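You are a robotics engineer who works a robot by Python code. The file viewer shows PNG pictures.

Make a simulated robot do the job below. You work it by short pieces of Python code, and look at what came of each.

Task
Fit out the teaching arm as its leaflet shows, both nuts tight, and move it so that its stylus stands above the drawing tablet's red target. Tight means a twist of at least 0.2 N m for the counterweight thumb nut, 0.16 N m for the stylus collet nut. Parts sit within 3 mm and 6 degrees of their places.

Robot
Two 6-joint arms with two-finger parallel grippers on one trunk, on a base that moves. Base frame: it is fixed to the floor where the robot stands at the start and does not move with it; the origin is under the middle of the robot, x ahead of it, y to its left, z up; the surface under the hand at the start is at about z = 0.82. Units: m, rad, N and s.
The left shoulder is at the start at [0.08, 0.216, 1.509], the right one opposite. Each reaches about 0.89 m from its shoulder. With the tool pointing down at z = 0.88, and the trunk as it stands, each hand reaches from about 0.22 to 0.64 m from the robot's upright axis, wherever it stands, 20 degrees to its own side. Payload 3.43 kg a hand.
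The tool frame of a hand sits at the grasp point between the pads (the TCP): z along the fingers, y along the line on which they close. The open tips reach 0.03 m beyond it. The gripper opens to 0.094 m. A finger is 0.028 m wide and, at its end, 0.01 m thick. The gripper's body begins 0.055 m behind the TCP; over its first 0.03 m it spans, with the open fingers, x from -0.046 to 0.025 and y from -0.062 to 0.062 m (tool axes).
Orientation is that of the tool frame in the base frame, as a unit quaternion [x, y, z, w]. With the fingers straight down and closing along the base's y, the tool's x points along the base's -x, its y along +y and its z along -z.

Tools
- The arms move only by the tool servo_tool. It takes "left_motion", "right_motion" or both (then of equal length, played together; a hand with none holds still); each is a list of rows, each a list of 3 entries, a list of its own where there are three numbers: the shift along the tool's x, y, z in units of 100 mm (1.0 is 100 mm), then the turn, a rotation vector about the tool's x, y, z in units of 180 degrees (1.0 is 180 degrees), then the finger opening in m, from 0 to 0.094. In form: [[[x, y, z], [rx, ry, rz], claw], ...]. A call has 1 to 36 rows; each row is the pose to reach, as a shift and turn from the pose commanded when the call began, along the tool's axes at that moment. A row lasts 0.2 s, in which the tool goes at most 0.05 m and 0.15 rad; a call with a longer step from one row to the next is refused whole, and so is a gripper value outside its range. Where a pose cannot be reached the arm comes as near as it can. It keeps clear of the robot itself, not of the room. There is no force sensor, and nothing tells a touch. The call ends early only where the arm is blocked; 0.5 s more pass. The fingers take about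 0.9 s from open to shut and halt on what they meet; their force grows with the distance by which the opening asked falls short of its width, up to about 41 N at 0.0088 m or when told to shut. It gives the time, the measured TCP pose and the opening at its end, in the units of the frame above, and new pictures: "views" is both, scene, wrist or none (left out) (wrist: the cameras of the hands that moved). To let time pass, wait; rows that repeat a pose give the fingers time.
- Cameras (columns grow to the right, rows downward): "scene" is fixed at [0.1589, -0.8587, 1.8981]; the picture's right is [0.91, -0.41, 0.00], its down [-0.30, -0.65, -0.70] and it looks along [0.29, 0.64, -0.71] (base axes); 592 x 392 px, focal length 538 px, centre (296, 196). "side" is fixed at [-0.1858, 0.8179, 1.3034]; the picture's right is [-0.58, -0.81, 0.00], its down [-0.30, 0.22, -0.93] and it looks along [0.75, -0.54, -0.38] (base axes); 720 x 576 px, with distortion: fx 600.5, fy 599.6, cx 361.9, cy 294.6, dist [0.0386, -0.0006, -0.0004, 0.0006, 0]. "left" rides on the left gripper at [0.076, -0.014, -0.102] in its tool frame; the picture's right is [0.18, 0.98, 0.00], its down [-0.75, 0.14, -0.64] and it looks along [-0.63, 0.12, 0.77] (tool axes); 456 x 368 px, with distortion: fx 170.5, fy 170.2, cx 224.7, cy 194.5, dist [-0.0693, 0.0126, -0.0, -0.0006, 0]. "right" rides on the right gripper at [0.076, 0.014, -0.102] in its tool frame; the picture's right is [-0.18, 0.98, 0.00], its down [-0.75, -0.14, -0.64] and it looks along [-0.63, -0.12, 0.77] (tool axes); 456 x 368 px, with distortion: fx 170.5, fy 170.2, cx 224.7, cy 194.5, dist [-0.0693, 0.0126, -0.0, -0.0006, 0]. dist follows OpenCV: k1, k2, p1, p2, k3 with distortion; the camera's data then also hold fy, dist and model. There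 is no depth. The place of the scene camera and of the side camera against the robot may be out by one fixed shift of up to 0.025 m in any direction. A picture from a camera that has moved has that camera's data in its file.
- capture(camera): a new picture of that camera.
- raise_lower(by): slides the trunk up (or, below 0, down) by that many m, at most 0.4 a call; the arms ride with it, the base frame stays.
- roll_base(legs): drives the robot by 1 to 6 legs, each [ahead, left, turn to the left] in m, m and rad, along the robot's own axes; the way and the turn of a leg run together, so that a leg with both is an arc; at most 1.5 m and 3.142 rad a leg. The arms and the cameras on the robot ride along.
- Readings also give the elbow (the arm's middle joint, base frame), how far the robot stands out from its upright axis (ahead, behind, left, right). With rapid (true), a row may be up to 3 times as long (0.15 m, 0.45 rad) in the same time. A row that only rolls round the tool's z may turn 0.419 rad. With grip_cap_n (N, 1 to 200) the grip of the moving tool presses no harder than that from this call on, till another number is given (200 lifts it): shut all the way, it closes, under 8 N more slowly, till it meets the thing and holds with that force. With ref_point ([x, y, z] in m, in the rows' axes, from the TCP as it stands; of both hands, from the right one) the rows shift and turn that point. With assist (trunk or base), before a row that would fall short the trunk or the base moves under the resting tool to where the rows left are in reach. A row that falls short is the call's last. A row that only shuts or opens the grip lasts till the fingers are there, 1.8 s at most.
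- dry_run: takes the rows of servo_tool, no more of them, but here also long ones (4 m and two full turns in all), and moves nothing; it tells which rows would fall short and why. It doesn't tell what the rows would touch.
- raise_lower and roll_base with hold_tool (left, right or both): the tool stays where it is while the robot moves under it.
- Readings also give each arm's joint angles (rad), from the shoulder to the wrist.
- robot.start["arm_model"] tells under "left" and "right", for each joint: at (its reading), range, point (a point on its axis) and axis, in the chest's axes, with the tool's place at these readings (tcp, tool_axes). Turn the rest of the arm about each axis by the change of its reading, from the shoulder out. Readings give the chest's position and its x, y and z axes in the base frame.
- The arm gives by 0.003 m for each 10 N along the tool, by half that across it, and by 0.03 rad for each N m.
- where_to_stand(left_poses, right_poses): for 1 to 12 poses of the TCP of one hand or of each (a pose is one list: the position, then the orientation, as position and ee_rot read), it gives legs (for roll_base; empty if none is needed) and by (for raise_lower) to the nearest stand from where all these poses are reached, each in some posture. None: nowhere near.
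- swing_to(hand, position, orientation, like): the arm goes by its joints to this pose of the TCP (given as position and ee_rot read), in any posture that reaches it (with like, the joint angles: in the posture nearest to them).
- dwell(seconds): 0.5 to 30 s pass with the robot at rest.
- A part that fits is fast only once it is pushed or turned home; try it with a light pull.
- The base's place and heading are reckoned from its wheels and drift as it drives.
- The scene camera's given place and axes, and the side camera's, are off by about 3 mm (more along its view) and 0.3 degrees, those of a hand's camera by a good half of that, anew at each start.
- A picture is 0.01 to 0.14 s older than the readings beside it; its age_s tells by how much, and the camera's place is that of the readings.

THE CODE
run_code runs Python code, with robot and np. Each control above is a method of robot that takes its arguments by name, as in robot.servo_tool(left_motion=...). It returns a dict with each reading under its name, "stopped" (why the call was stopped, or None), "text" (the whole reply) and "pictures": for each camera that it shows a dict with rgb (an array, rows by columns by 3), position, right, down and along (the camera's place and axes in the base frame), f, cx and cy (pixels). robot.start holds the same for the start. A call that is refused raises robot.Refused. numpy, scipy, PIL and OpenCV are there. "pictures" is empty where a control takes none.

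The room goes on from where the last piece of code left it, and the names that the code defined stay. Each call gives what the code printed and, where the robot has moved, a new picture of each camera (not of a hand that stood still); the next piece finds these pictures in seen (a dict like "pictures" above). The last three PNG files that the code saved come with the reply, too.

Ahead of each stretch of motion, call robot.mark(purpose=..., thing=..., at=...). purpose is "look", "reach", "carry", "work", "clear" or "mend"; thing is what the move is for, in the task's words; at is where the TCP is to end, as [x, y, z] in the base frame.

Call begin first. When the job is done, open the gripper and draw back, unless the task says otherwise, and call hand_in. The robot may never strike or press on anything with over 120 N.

Request:
begin()

```text
The code runs in /workdir/runs/start0.
time_s: 0.0
left_position: [0.4248, 0.7308, 1.0641]
left_ee_rot: [0.0, 1.0, 0.0, -0.001]
left_width: 0.0939
left_joint angles: [0.979, 0.876, 0.0, 0.698, 0.0, -1.576, -0.979]
left_elbow: [0.2506, 0.4664, 1.3042]
right_position: [0.5263, -0.4711, 1.0639]
right_ee_rot: [0.0, 1.0, 0.0, 0.0]
right_width: 0.0942
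right_joint angles: [0.52, 0.482, 0.0, 1.41, 0.0, -1.892, -0.52]
right_elbow: [0.2534, -0.3165, 1.2064]
trunk travel left (down, up): [-0.84, 0.0]
robot x, y, heading: [-0.001, 0.0038, -0.003]
stands out: [0.578, 0.332, 0.792, 0.533]
chest position: [0.001, 0.0003, 1.5076]
chest axes: [[1.0, 0.0, -0.0002], [0.0, 1.0, -0.0001], [0.0002, 0.0001, 1.0]]
at 0 s; pictures: scene, right, left, side
```

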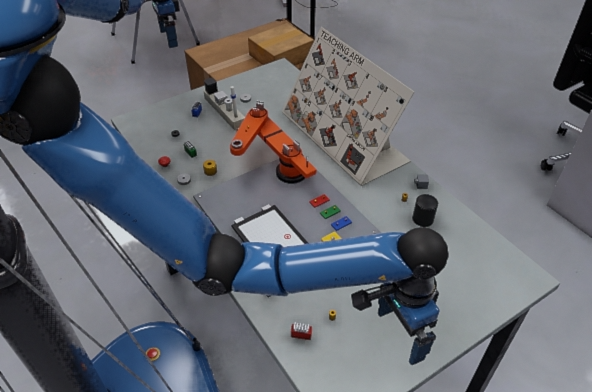

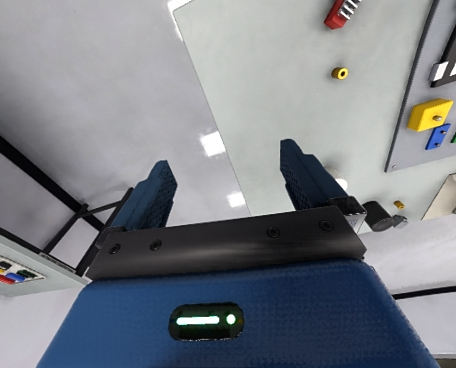

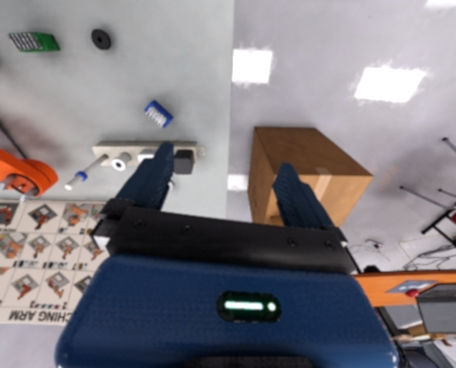

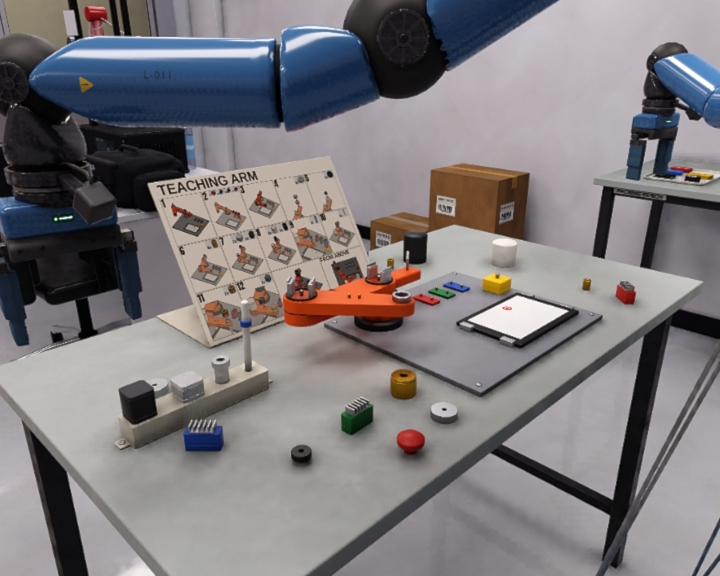

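```python
import json, cv2
from PIL import Image
S=robot.start
print(S.keys())
for k,v in S.items():
    if k not in('pictures','text'): print(k,v)
for c,p in S['pictures'].items():
    print(c,{k:(v if k!='rgb' else v.shape) for k,v in p.items()})
def crop(p,x0,y0,x1,y1,s,name):
    im=p['rgb'] if isinstance(p,dict) else p
    im=np.array(im)[y0:y1,x0:x1]
    im=cv2.resize(im,None,fx=s,fy=s,interpolation=cv2.INTER_CUBIC)
    Image.fromarray(im).save(name)
crop(S['pictures']['side'],140,140,390,360,5,'a.png')
crop(S['pictures']['scene'],270,15,430,195,6,'b.png')
crop(S['pictures']['side'],90,230,530,480,3,'c.png')
```

```text
dict_keys(['stopped', 'text', 'time_s', 'left_position', 'left_ee_rot', 'left_width', 'left_joint angles', 'left_elbow', 'right_position', 'right_ee_rot', 'right_width', 'right_joint angles', 'right_elbow', 'trunk travel left (down, up)', 'robot x, y, heading', 'stands out', 'chest position', 'chest axes', 'pictures', 'arm_model'])
stopped None
time_s 0.0
left_position [0.4248, 0.7308, 1.0641]
left_ee_rot [0.0, 1.0, 0.0, -0.001]
left_width 0.0939
left_joint angles [0.979, 0.876, 0.0, 0.698, 0.0, -1.576, -0.979]
left_elbow [0.2506, 0.4664, 1.3042]
right_position [0.5263, -0.4711, 1.0639]
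right_ee_rot [0.0, 1.0, 0.0, 0.0]
right_width 0.0942
right_joint angles [0.52, 0.482, 0.0, 1.41, 0.0, -1.892, -0.52]
right_elbow [0.2534, -0.3165, 1.2064]
trunk travel left (down, up) [-0.84, 0.0]
robot x, y, heading [-0.001, 0.0038, -0.003]
stands out [0.578, 0.332, 0.792, 0.533]
chest position [0.001, 0.0003, 1.5076]
chest axes [[1.0, 0.0, -0.0002], [0.0, 1.0, -0.0001], [0.0002, 0.0001, 1.0]]
arm_model {'left': {'at': [0.9793, 0.8765, 0.0, 0.699, 0.0, -1.57551, -0.9793], 'range': [[-1.8675, 1.8675], [-1.15192, 2.16421], [0.0, 0.0], [0.03491, 2.56563], [-2.86234, 2.86234], [-2.00713, 2.00713], [-3.00197, 3.00197]], 'point': [[0.0796, 0.2155, 0.1021], [0.0796, 0.2155, 0.0002], [0.1263, 0.2849, -0.0693], [0.2482, 0.4664, -0.2032], [0.305, 0.5509, -0.2397], [0.4254, 0.7302, -0.2386], [0.4254, 0.7302, -0.3086]], 'axis': [[-0.0002, -0.0001, 1.0], [0.8301, -0.5576, 0.0002], [0.0, 0.0, 0.0], [0.8301, -0.5576, 0.0002], [-0.5576, -0.8301, -0.0049], [0.8301, -0.5576, 0.0001], [-0.0002, -0.0001, 1.0]], 'slides': [False, False, False, False, False, False, False], 'tcp': [0.4254, 0.7302, -0.4436], 'tool_axes': [[-1.0, 0.0, -0.0002], [0.0, 1.0, 0.0001], [0.0002, 0.0001, -1.0]]}, 'right': {'at': [0.52081, 0.48241, 0.0, 1.41005, -0.00017, -1.89246, -0.52081], 'range': [[-1.8675, 1.8675], [-1.15192, 2.16421], [0.0, 0.0], [0.03491, 2.56563], [-2.86234, 2.86234], [-2.00713, 2.00713], [-3.00197, 3.00197]], 'point': [[0.0796, -0.2157, 0.1021], [0.0796, -0.2157, 0.0002], [0.1234, -0.2408, -0.0961], [0.254, -0.3157, -0.3037], [0.3478, -0.3694, -0.3066], [0.5255, -0.4714, -0.2383], [0.5255, -0.4714, -0.3083]], 'axis': [[0.0002, 0.0001, -1.0], [-0.4975, -0.8675, -0.0002], [0.0, 0.0, 0.0], [-0.4975, -0.8675, -0.0002], [0.8229, -0.472, 0.3163], [-0.4975, -0.8674, -0.0001], [0.0001, 0.0, -1.0]], 'slides':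 [False, False, False, False, False, False, False], 'tcp': [0.5255, -0.4714, -0.4433], 'tool_axes': [[-1.0, 0.0, -0.0001], [0.0, 1.0, 0.0], [0.0001, 0.0, -1.0]]}}
scene {'position': array([ 0.1589, -0.8587,  1.8981]), 'right': array([ 0.91  , -0.4146,  0.    ]), 'down': array([-0.2957, -0.6491, -0.7008]), 'along': array([ 0.2905,  0.6378, -0.7133]), 'f': 538.5, 'cx': 296.0, 'cy': 196.0, 'age_s': 0.045, 'rgb': (392, 592, 3)}
right {'position': array([ 0.4493, -0.4573,  1.1671]), 'right': array([0.1844, 0.9828, 0.0014]), 'down': array([ 0.7526, -0.1422,  0.643 ]), 'along': array([ 0.6322, -0.1175, -0.7659]), 'f': 170.5, 'cx': 224.7, 'cy': 194.5, 'fy': 170.2, 'dist': array([-0.0693,  0.0126, -0.    , -0.0006,  0.    ]), 'model': 'radial', 'age_s': 0.024, 'rgb': (368, 456, 3)}
left {'position': array([0.3504, 0.7156, 1.1668]), 'right': array([-1.839e-01,  9.829e-01, -2.000e-04]), 'down': array([0.7531, 0.141 , 0.6427]), 'along': array([ 0.6317,  0.1179, -0.7662]), 'f': 170.5, 'cx': 224.7, 'cy': 194.5, 'fy': 170.2, 'dist': array([-0.0693,  0.0126, -0.    , -0.0006,  0.    ]), 'model': 'radial', 'age_s': 0.043, 'rgb': (368, 456, 3)}
side {'position': array([-0.1858,  0.8179,  1.3034]), 'right': array([-0.585, -0.811,  0.   ]), 'down': array([-0.3043,  0.2195, -0.9269]), 'along': array([ 0.7517, -0.5423, -0.3753]), 'f': 600.5, 'cx': 361.9, 'cy': 294.6, 'fy': 599.6, 'dist': array([ 0.0386, -0.0006, -0.0004,  0.0006,  0.    ]), 'model': 'radial', 'age_s': 0.075, 'rgb': (576, 720, 3)}
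at 0 s; pictures: a.png, b.png, c.png
```

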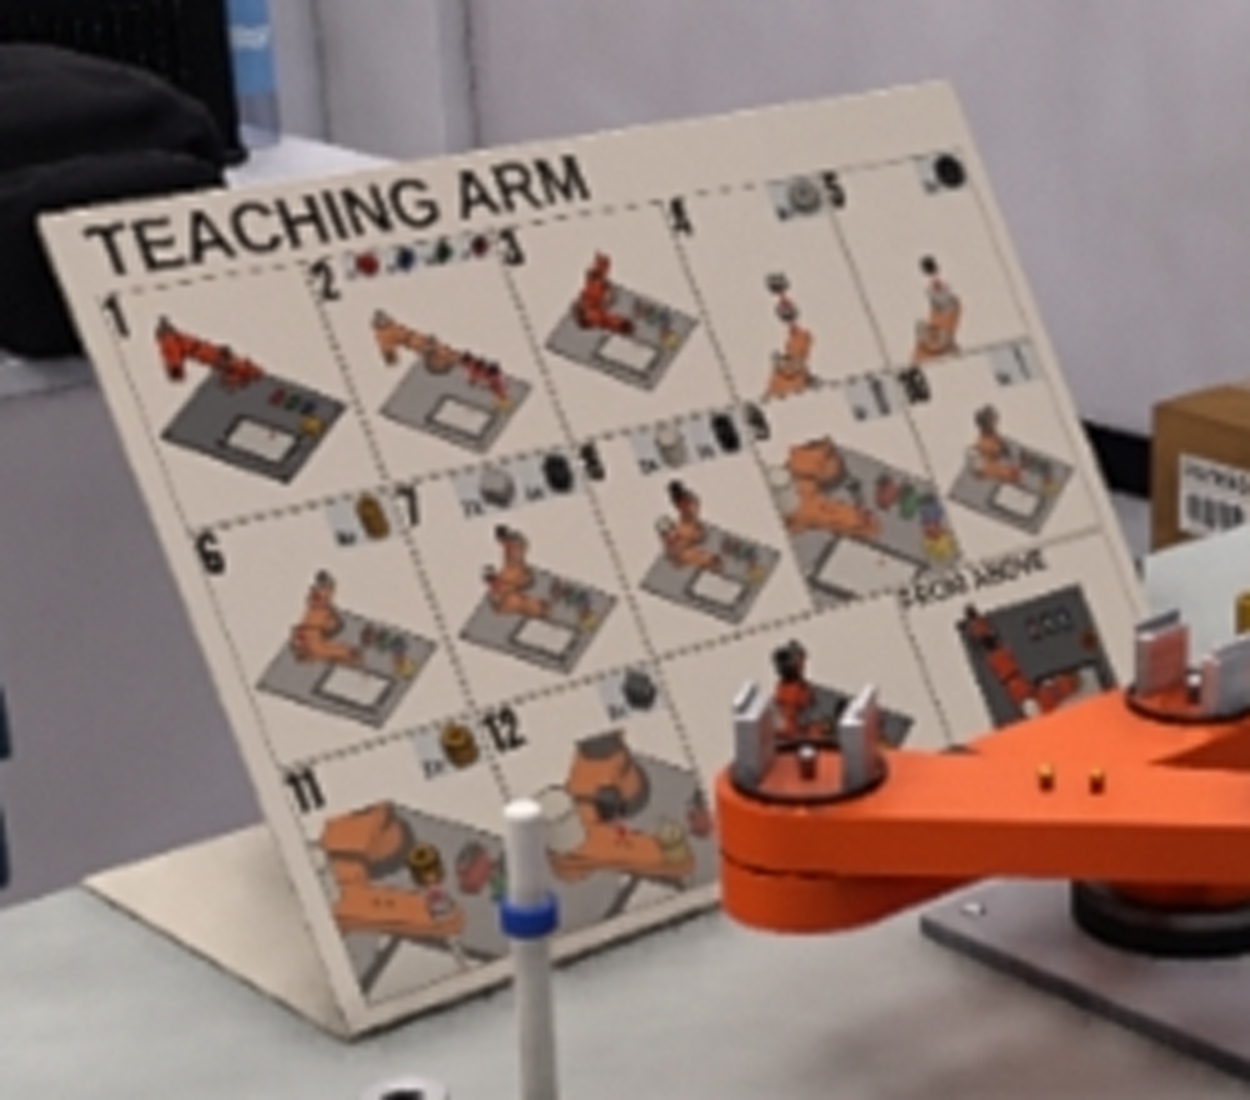

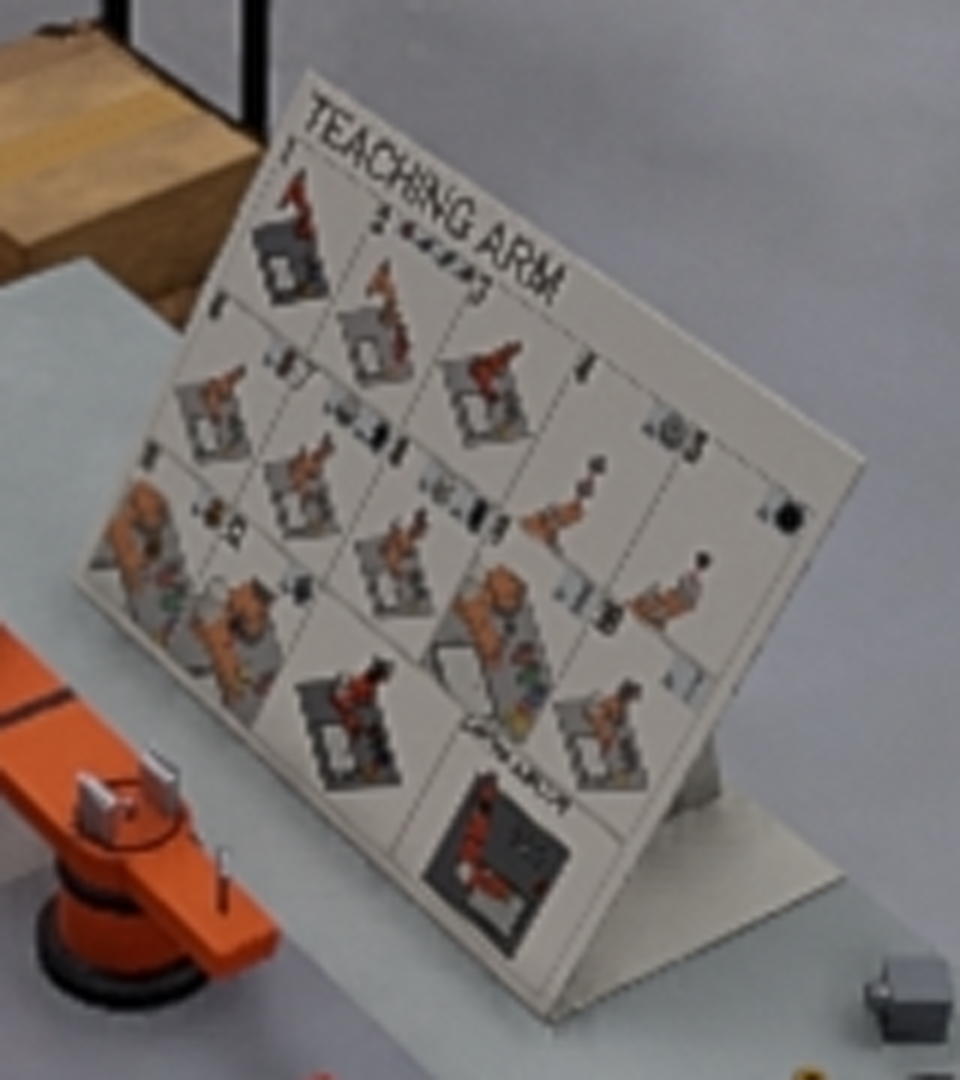

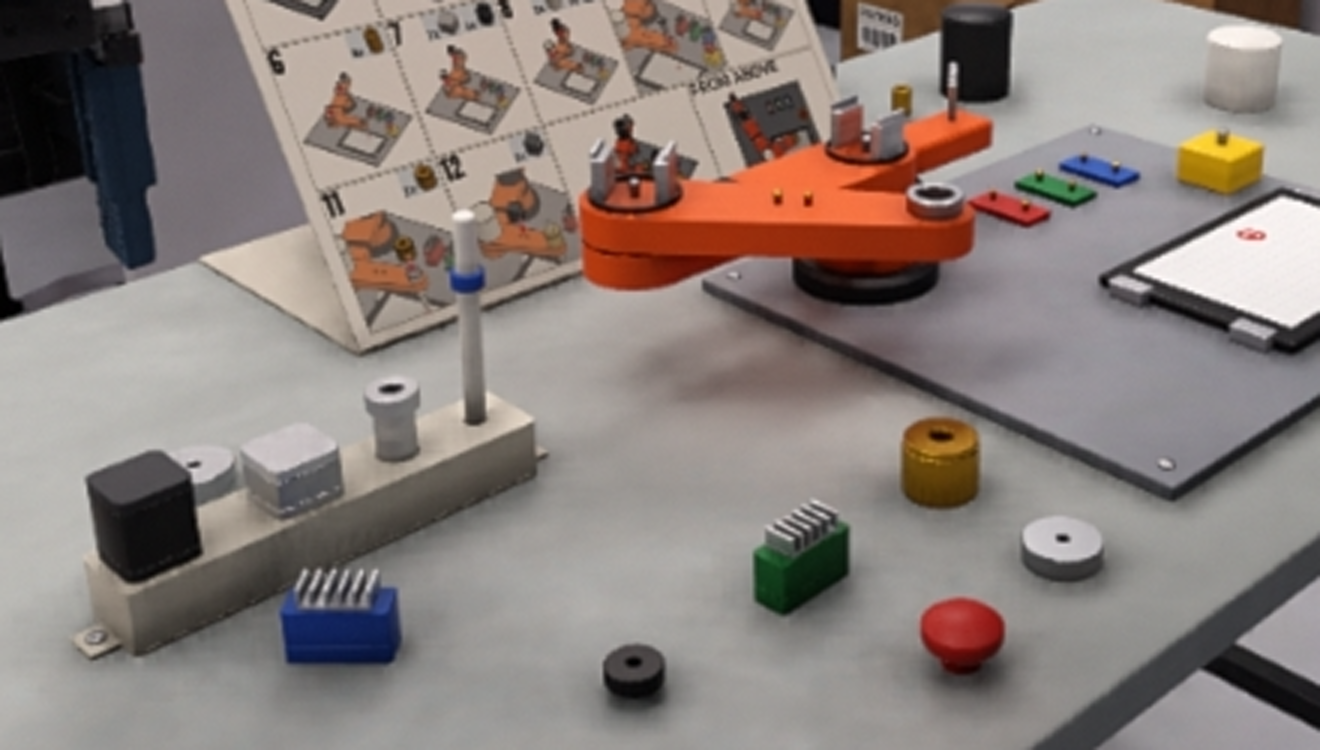

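```python
crop(S['pictures']['scene'],145,65,325,205,7,'a.png')
crop(S['pictures']['scene'],220,160,460,350,5,'b.png')
crop(S['pictures']['side'],370,220,660,360,5,'c.png')
import os; print(os.getcwd(), os.listdir('.'))
```

```text
/workdir/runs/start0 ['now.json', '.link', '.new', 'a.png', '.mark', 'c.png', '.shown', 'printed.txt', 'pics', 'b.png']
at 0 s; pictures: a.png, b.png, c.png
```

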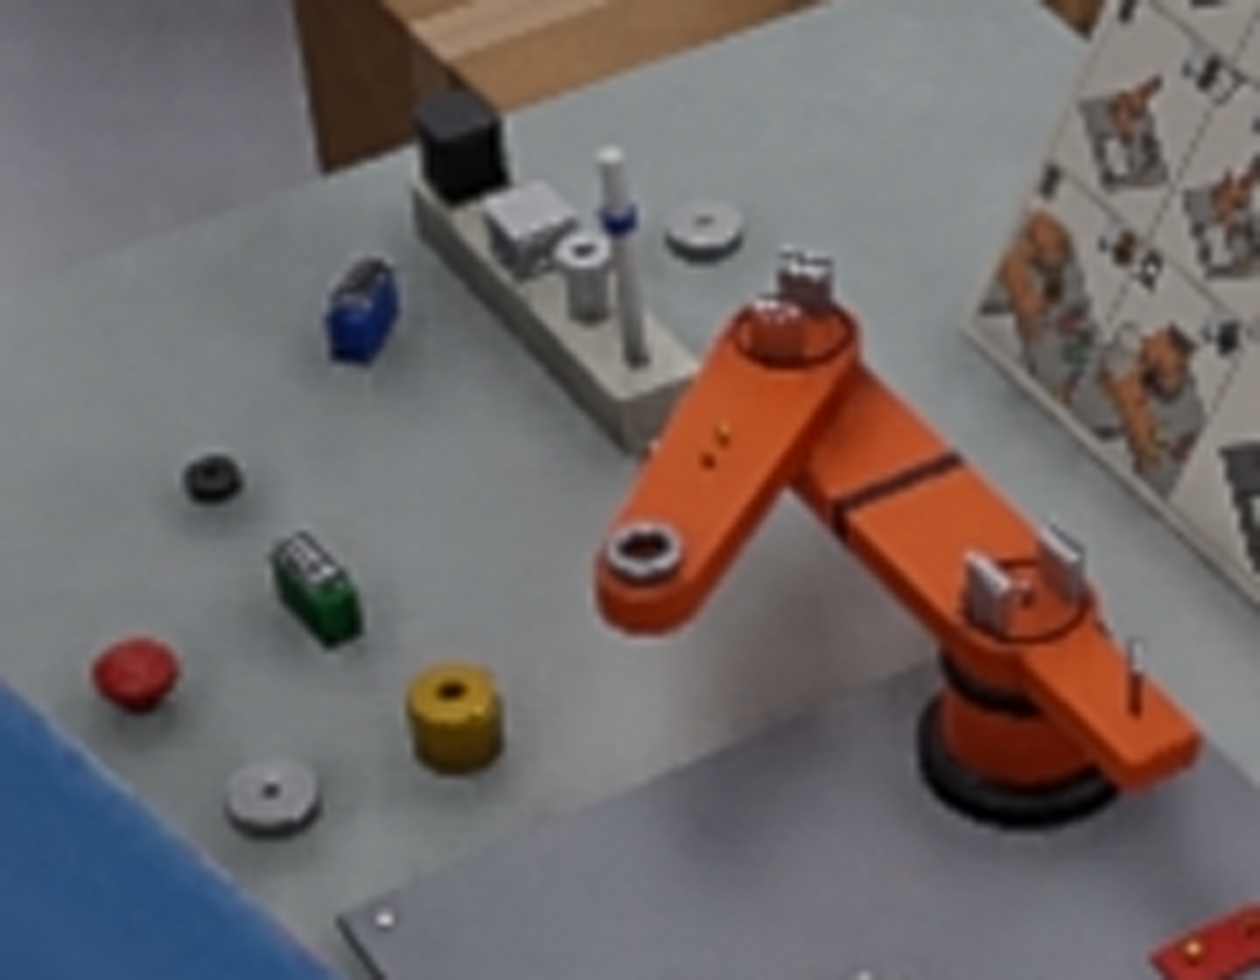

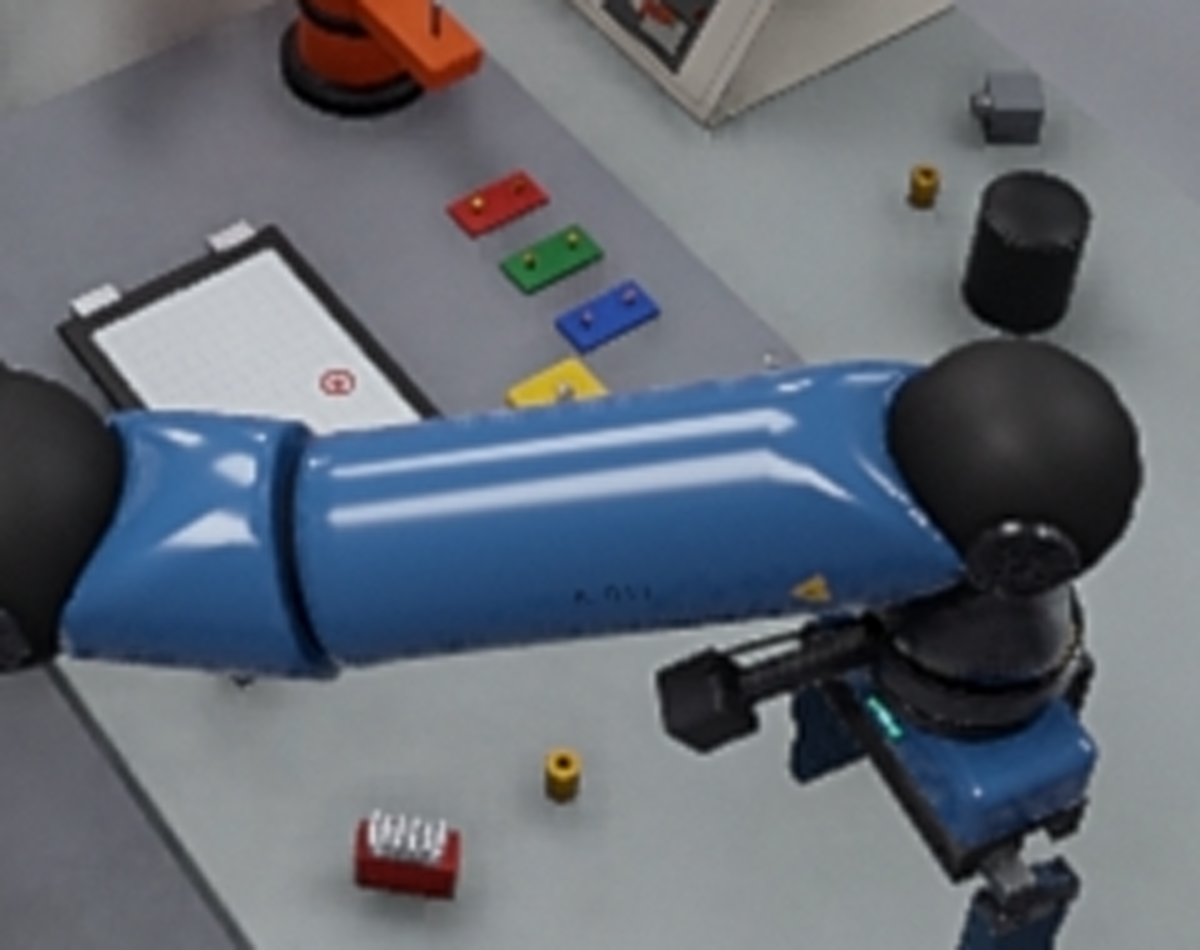

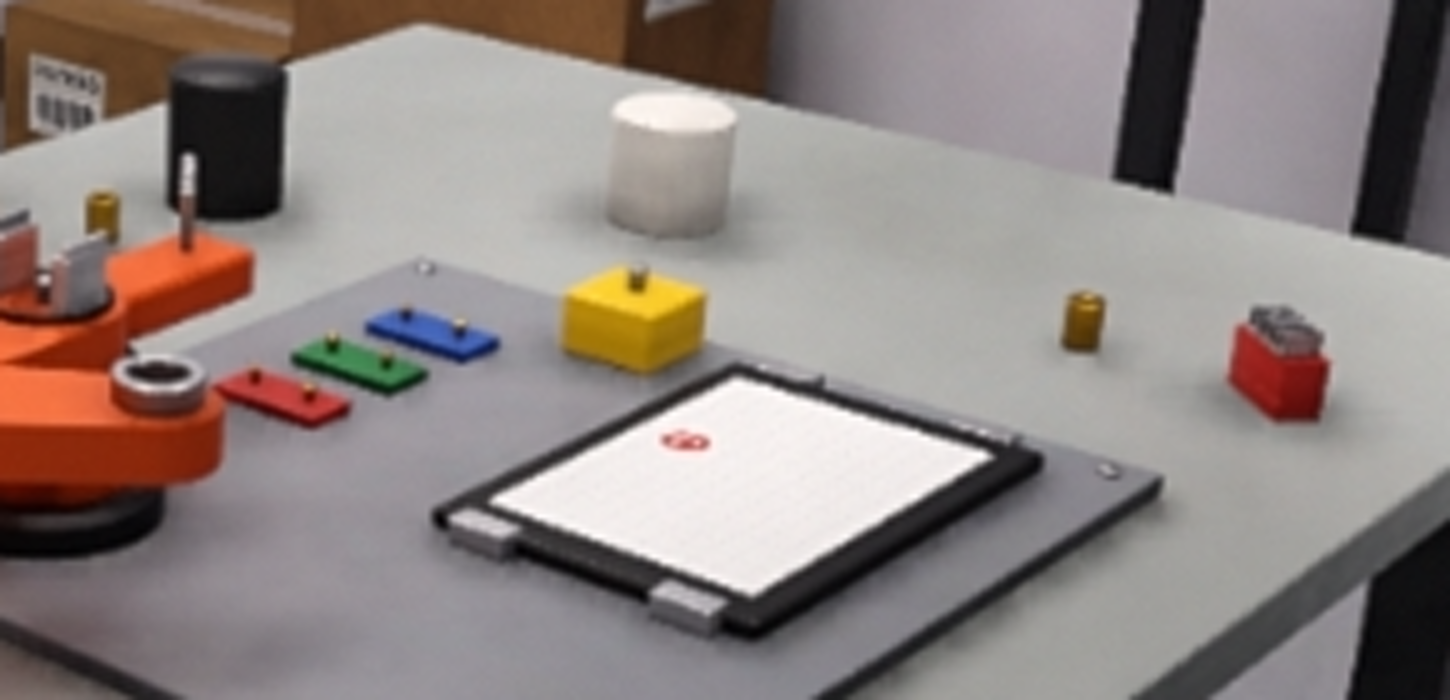

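```python
from scipy.spatial.transform import Rotation as Rot
np.set_printoptions(precision=4,suppress=True,linewidth=160)
def Kd(p):
    K=np.array([[p['f'],0,p['cx']],[0,p.get('fy',p['f']),p['cy']],[0,0,1.]])
    d=np.array(p.get('dist',np.zeros(5)),float)
    return K,d
def Rc(p):
    R=np.array([p['right'],p['down'],p['along']],float).T
    U,_,Vt=np.linalg.svd(R); return U@Vt
def ray(p,uv):
    K,d=Kd(p)
    n=cv2.undistortPointsIter(np.array([[uv]],float),K,d,None,None,(3,100,1e-10))[0,0]
    v=Rc(p)@np.array([n[0],n[1],1.]); return np.array(p['position'],float),v/np.linalg.norm(v)
def proj(p,X):
    K,d=Kd(p); X=np.atleast_2d(X).astype(float)
    Xc=(X-np.array(p['position']))@Rc(p)
    x=Xc[:,0]/Xc[:,2]; y=Xc[:,1]/Xc[:,2]; r2=x*x+y*y
    f=1+d[0]*r2+d[1]*r2*r2+d[4]*r2**3
    xd=x*f+2*d[2]*x*y+d[3]*(r2+2*x*x); yd=y*f+d[2]*(r2+2*y*y)+2*d[3]*x*y
    return np.stack([K[0,0]*xd+K[0,2],K[1,1]*yd+K[1,2]],1)
def onz(p,uv,z):
    o,v=ray(p,uv); return o+v*(z-o[2])/v[2]
def tri(*obs):
    A=np.zeros((3,3));b=np.zeros(3);rs=[]
    for p,uv in obs:
        o,v=ray(p,uv);M=np.eye(3)-np.outer(v,v);A+=M;b+=M@o;rs.append((o,M))
    X=np.linalg.solve(A,b)
    return X,[round(float(np.linalg.norm(M@(X-o)))*1000,1) for o,M in rs]
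sc=S['pictures']['scene'];sd=S['pictures']['side']
def uc(x,y,x0,y0,s): return (x0+(x+.5)/s-.5,y0+(y+.5)/s-.5)
A=lambda x,y:uc(x,y,145,65,7)   # scene crop
B=lambda x,y:uc(x,y,220,160,5)
L=lambda x,y:uc(x,y,270,15,6)
C=lambda x,y:uc(x,y,90,230,3)   # side crop
D=lambda x,y:uc(x,y,370,220,5)
E=lambda x,y:uc(x,y,140,140,5)
pts={'thumbnut':(A(212,472),C(634,662)),'w1':(A(271,791),C(1062,538)),'w2':(A(704,221),C(195,464)),'cnut':(A(452,690),C(940,435)),
'estop':(A(136,668),C(962,620)),'collet':(A(584,249),C(392,388)),'stylus':(A(611,154),C(463,215)),'ring':(A(644,546),C(936,193)),
'blackmot':(A(459,113),C(140,472)),'silvmot':(A(531,210),C(291,446)),'green':(A(308,560),C(802,522)),'blue':(A(364,283),C(340,578)),
'screwNL':(A(385,917),C(1166,463)),'stud':(A(1135,648),D(188,157)),'target':(B(337,383),D(685,440)),'coupN':(B(563,762),D(1085,298)),'coupF':(B(925,174),D(103,197)),
'blackcov':(B(1035,205),D(228,72)),'red':(B(408,830),D(1287,322)),'screwFR':(B(770,358),D(425,266)),'estoppin':(B(565,390),D(638,272)),
'rpin1':(B(478,203),D(310,390)),'rpin2':(B(520,188),D(255,374)),'gpin1':(B(530,260),D(386,357)),'gpin2':(B(573,237),D(333,339)),'bpin1':(B(586,317),D(460,325)),'bpin2':(B(629,293),D(406,313)),
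'campin1':(A(722,432),E(1046,772)),'campin2':(A(708,460),E(1097,777)),'shaft1':(A(1022,592),E(1194,682)),
'LTL':(L(310,68),E(38,215)),'LTR':(L(866,460),E(948,80)),'LBL':(L(76,583),E(355,1036))}
P0={}
for k,(a,b) in pts.items():
    X,e=tri((sc,a),(sd,b));P0[k]=X;print(k,X,e)
```

```text
thumbnut [0.3665 0.5106 0.8343] [4.0, 4.0]
w1 [0.3325 0.2983 0.8332] [3.9, 3.9]
w2 [0.6375 0.6056 0.8321] [5.2, 5.2]
cnut [0.4146 0.3056 0.8527] [3.9, 3.9]
estop [0.3008 0.3863 0.8416] [4.2, 4.2]
collet [0.555  0.5314 0.8878] [5.0, 5.0]
stylus [0.5587 0.4864 0.9657] [5.0, 5.0]
ring [0.487  0.2518 0.9462] [4.1, 4.1]
blackmot [0.5361 0.6543 0.8929] [5.8, 5.8]
silvmot [0.5469 0.5852 0.8777] [5.3, 5.3]
green [0.3848 0.4099 0.8549] [5.3, 5.3]
blue [0.4664 0.596  0.8536] [5.8, 5.8]
screwNL [0.3529 0.2085 0.8334] [3.4, 3.4]
stud [0.6364 0.1147 0.9508] [6.0, 6.0]
target [ 0.5122 -0.0333  0.8425] [4.3, 4.3]
coupN [ 0.5132 -0.2842  0.846 ] [3.8, 3.8]
coupF [ 0.8685 -0.0295  0.8436] [5.1, 5.1]
blackcov [ 0.8758 -0.1103  0.8904] [3.9, 3.9]
red [ 0.43   -0.2949  0.8594] [2.5, 2.5]
screwFR [ 0.7276 -0.1044  0.8347] [4.9, 4.9]
estoppin [ 0.605  -0.105   0.8687] [4.1, 4.1]
rpin1 [0.6332 0.0515 0.8435] [3.9, 3.9]
rpin2 [0.6612 0.0552 0.8413] [4.9, 4.9]
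gpin1 [0.6407 0.0024 0.8434] [4.6, 4.6]
gpin2 [0.6685 0.0069 0.844 ] [4.0, 4.0]
bpin1 [ 0.6485 -0.0471  0.8442] [4.3, 4.3]
bpin2 [ 0.6764 -0.0415  0.843 ] [3.2, 3.2]
campin1 [0.5432 0.3137 0.9416] [5.0, 5.0]
campin2 [0.5324 0.301  0.9401] [5.4, 5.4]
shaft1 [0.6236 0.1927 0.9218] [5.4, 5.4]
LTL [0.8683 0.5095 1.0871] [5.9, 5.9]
LTR [0.9342 0.0944 1.0875] [5.4, 5.4]
LBL [0.7217 0.4827 0.8239] [5.2, 5.2]
at 0 s; pictures: none, as the robot has not moved
```

```python
ims=[robot.capture(camera='side') for i in range(8)]
print(ims[0].keys())
st=np.array([i['pictures']['side']['rgb'] for i in ims]).astype(float)
print(st.std(0).mean(), ims[-1]['time_s'])
sdm=st.mean(0)
TL,TR,BL=P0['LTL'],P0['LTR'],P0['LBL'];BR=BL+TR-TL
print(np.linalg.norm(TR-TL),np.linalg.norm(BL-TL), proj(sd,BR),proj(sc,BR),L(553,1022))
W,H=1680,1200
def rect(img,q,W=W,H=H):
    Hm=cv2.getPerspectiveTransform(np.float32(q),np.float32([[0,0],[W,0],[W,H],[0,H]]))
    return np.clip(cv2.warpPerspective(img.astype(np.float32),Hm,(W,H),flags=cv2.INTER_LANCZOS4),0,255).astype(np.uint8)
Image.fromarray(rect(sdm,[E(38,215),E(948,80),proj(sd,BR)[0]+(E(948,80)-proj(sd,TR)[0]),E(355,1036)])).save('a.png')
Image.fromarray(rect(sc['rgb'],[L(310,68),L(866,460),L(553,1022),L(76,583)])).save('b.png')
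```

```text
dict_keys(['stopped', 'text', 'taken', 'pictures'])
Traceback (most recent call last):
  File "code4", line 5, in <module>
    print(st.std(0).mean(), ims[-1]['time_s'])
                            ~~~~~~~^^^^^^^^^^
KeyError: 'time_s'
at 0 s; pictures: none, as the robot has not moved
```

```python
print(st.std(0).mean(), ims[0]['text'],ims[0]['taken'])
sdm=st.mean(0)
TL,TR,BL=P0['LTL'],P0['LTR'],P0['LBL'];BR=BL+TR-TL
print(np.linalg.norm(TR-TL),np.linalg.norm(BL-TL), proj(sd,BR),proj(sc,BR),L(553,1022))
W,H=1680,1200
def rect(img,q,W=W,H=H):
    Hm=cv2.getPerspectiveTransform(np.float32(q),np.float32([[0,0],[W,0],[W,H],[0,H]]))
    return np.clip(cv2.warpPerspective(img.astype(np.float32),Hm,(W,H),flags=cv2.INTER_LANCZOS4),0,255).astype(np.uint8)
Image.fromarray(rect(sdm,[E(38,215),E(948,80),proj(sd,BR)[0]+(E(948,80)-proj(sd,TR)[0]),E(355,1036)])).save('a.png')
Image.fromarray(rect(sc['rgb'],[L(310,68),L(866,460),L(553,1022),L(76,583)])).save('b.png')
```

```text
0.6974354059877965 taken 
0.42027637195599016 0.30251155441757877 [[379.6632 286.9427]] [[361.8099 183.8885]] (361.75, 184.91666666666666)
at 0 s; pictures: a.png, b.png
```

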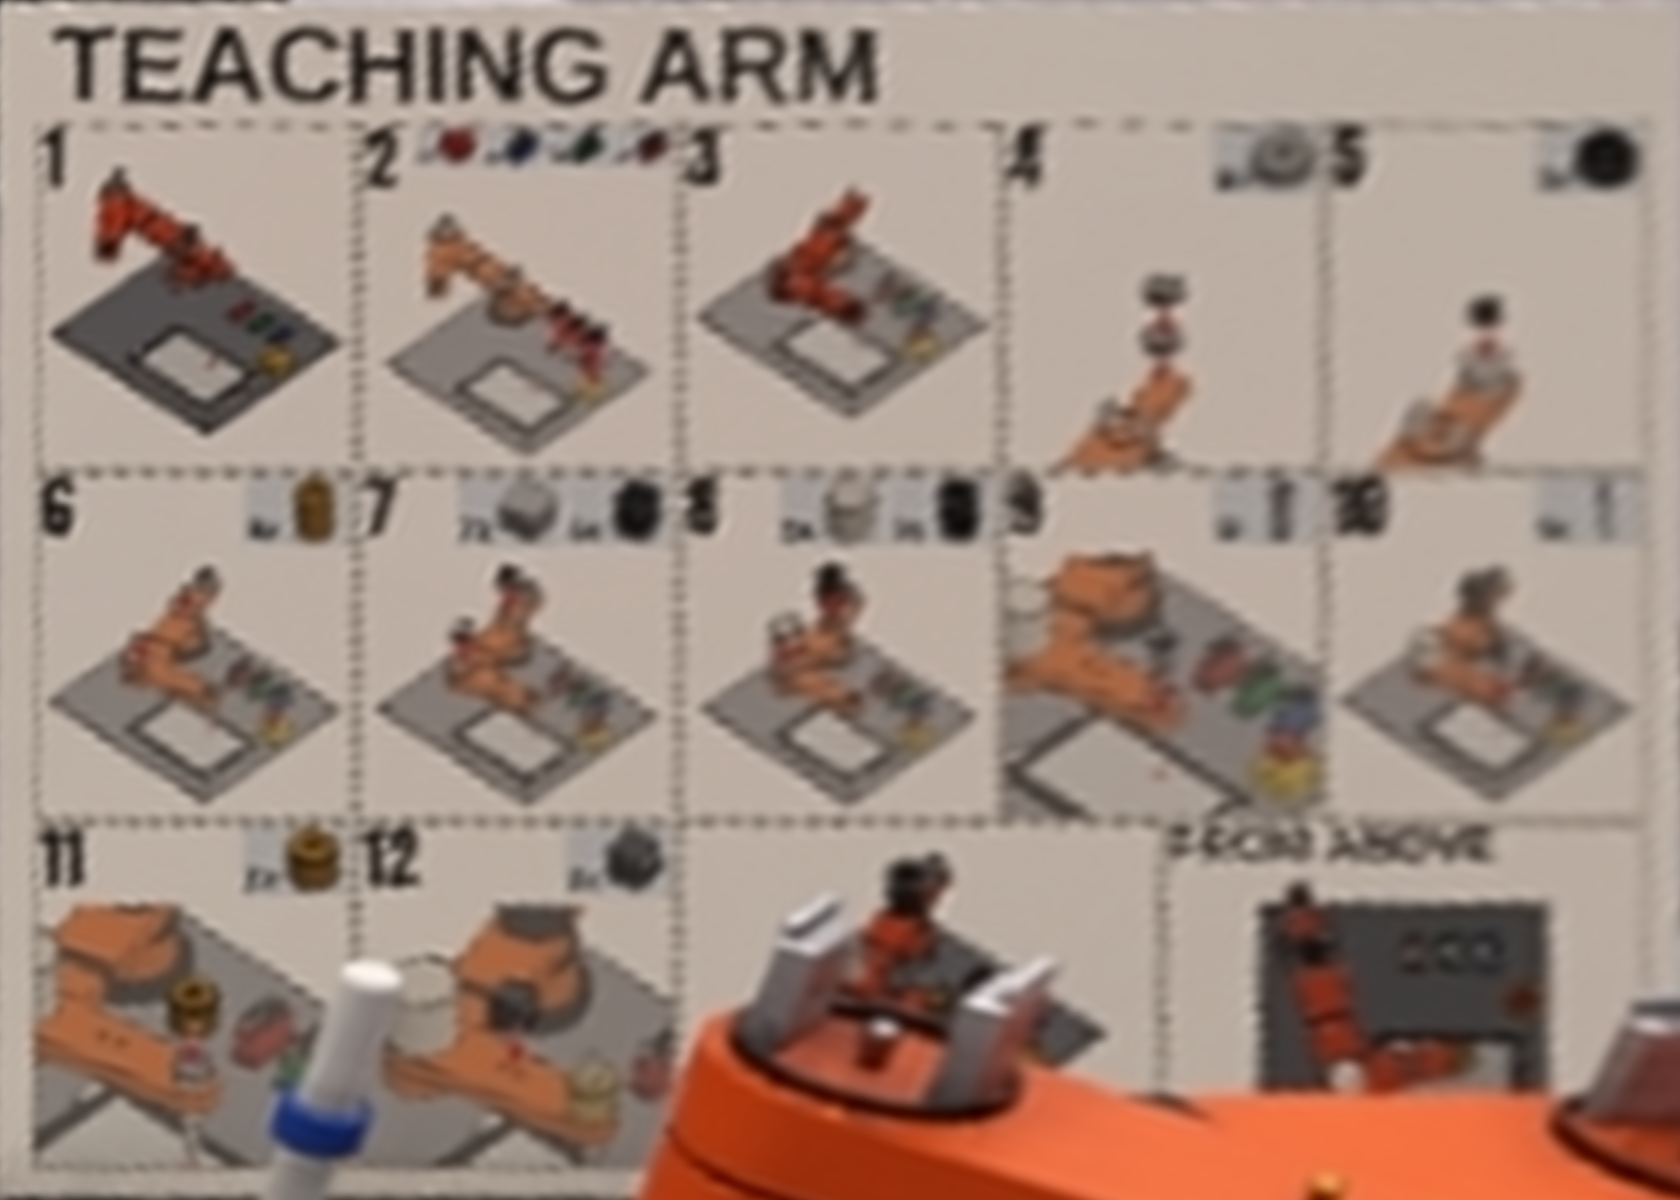

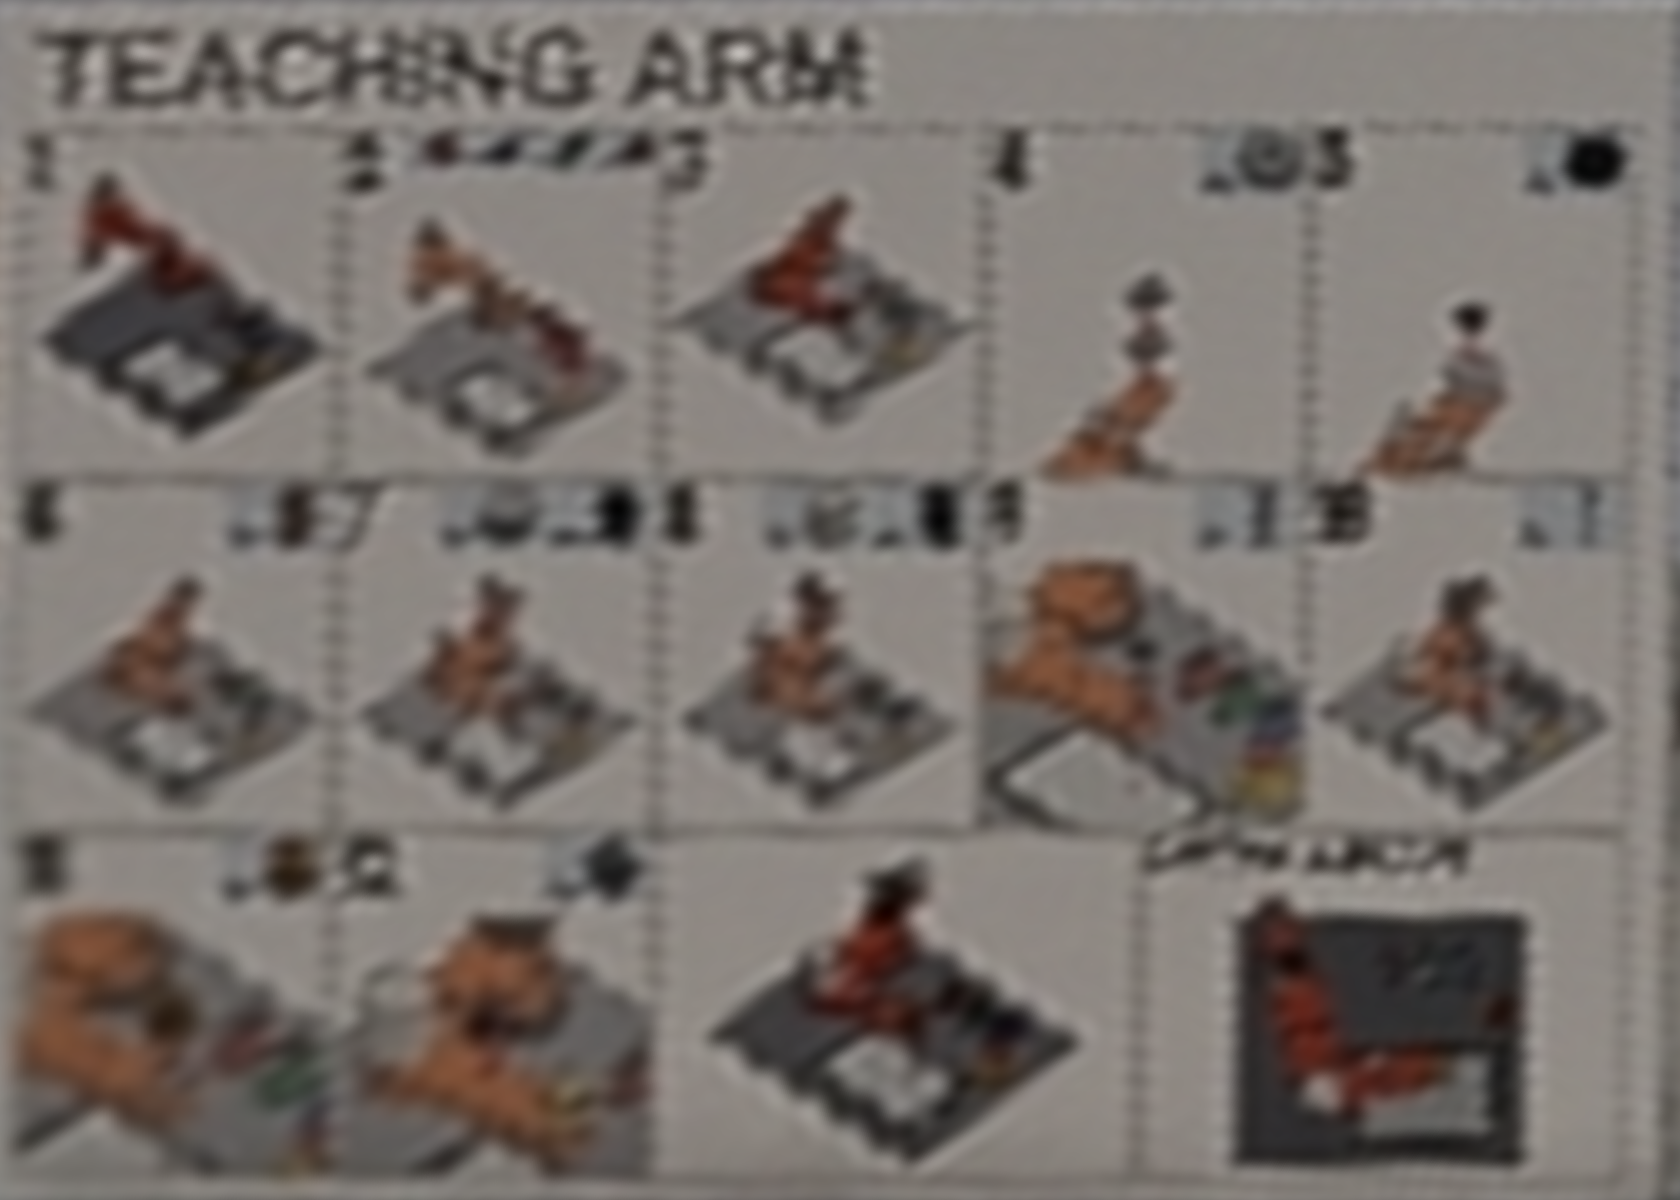

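```python
crop(sc,0,120,320,392,4,'a.png')
crop(sd,440,260,720,576,3,'b.png')
for uv in [(286,58),(560,285),(112,122),(230,292),(298,391),(410,391)]: print(uv,onz(sc,uv,0.822))
for uv in [(0,367),(702,282),(523,226),(290,575),(170,575)]: print(uv,onz(sd,uv,0.822))
print('cam part',onz(sc,B(1012,105),0.835),'white',onz(sd,D(670,218),0.822))
AM=S['arm_model']
def fk(h,q):
    m=AM[h];R=np.eye(3);t=np.zeros(3);pts=[]
    for i in range(7):
        pts.append(R@np.array(m['point'][i])+t)
        if i==2: continue
        a=np.array(m['axis'][i]);a=a/np.linalg.norm(a);p=np.array(m['point'][i])
        Ri=Rot.from_rotvec(a*(q[i]-m['at'][i])).as_matrix()
        t=R@(p-Ri@p)+t;R=R@Ri
    return R@np.array(m['tcp'])+t,R@np.array(m['tool_axes']).T,pts
for h in AM:
    p=np.array(AM[h]['point']);print(np.linalg.norm(p[3]-p[1]),np.linalg.norm(p[5]-p[3]))
    print(fk(h,[0,0,0,0,0,0,0]))
print(robot.dry_run(right_motion=[[[0,0,0.5],[0,0,0],0.09]]))
```

```text
(286, 58) [0.8634 0.7782 0.822 ]
(560, 285) [ 1.0515 -0.434   0.822 ]
(112, 122) [0.1942 0.6563 0.822 ]
(230, 292) [ 0.321  -0.1233  0.822 ]
(298, 391) [ 0.3668 -0.4123  0.822 ]
(410, 391) [ 0.5774 -0.5082  0.822 ]
(0, 367) [0.8679 0.7846 0.822 ]
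(702, 282) [ 0.3967 -0.5341  0.822 ]
(523, 226) [ 0.9391 -0.582   0.822 ]
(290, 575) [0.2208 0.6122 0.822 ]
(170, 575) [0.2908 0.7075 0.822 ]
cam part [ 0.9439 -0.001   0.835 ] white [ 0.742  -0.2787  0.822 ]
0.3643464422771272 0.31975528142628074
(array([ 0.0798,  0.2155, -0.8849]), array([[-1.    ,  0.0001,  0.0002],
       [ 0.0001,  1.    , -0.    ],
       [-0.0002, -0.    , -1.    ]]), [array([0.0796, 0.2155, 0.1021]), array([0.0796, 0.2155, 0.0002]), array([ 0.0797,  0.2155, -0.1086]), array([ 0.1167,  0.2155, -0.3623]), array([ 0.0797,  0.2155, -0.4639]), array([ 0.0798,  0.2155, -0.6799]), array([ 0.0798,  0.2155, -0.7499])])
0.364376961401239 0.31973723586720393
(array([ 0.0799, -0.2157, -0.8849]), array([[-1.    ,  0.    ,  0.0002],
       [ 0.    ,  1.    ,  0.    ],
       [-0.0002,  0.    , -1.    ]]), [array([ 0.0796, -0.2157,  0.1021]), array([ 0.0796, -0.2157,  0.0002]), array([ 0.0797, -0.2157, -0.1085]), array([ 0.1167, -0.2157, -0.3623]), array([ 0.0798, -0.2156, -0.4639]), array([ 0.0799, -0.2157, -0.6799]), array([ 0.0799, -0.2157, -0.7499])])
{'stopped': None, 'text': 'every row is in reach', 'every row is in reach': '', 'pictures': {}}
at 0 s; pictures: scene, side, a.png, b.png
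```

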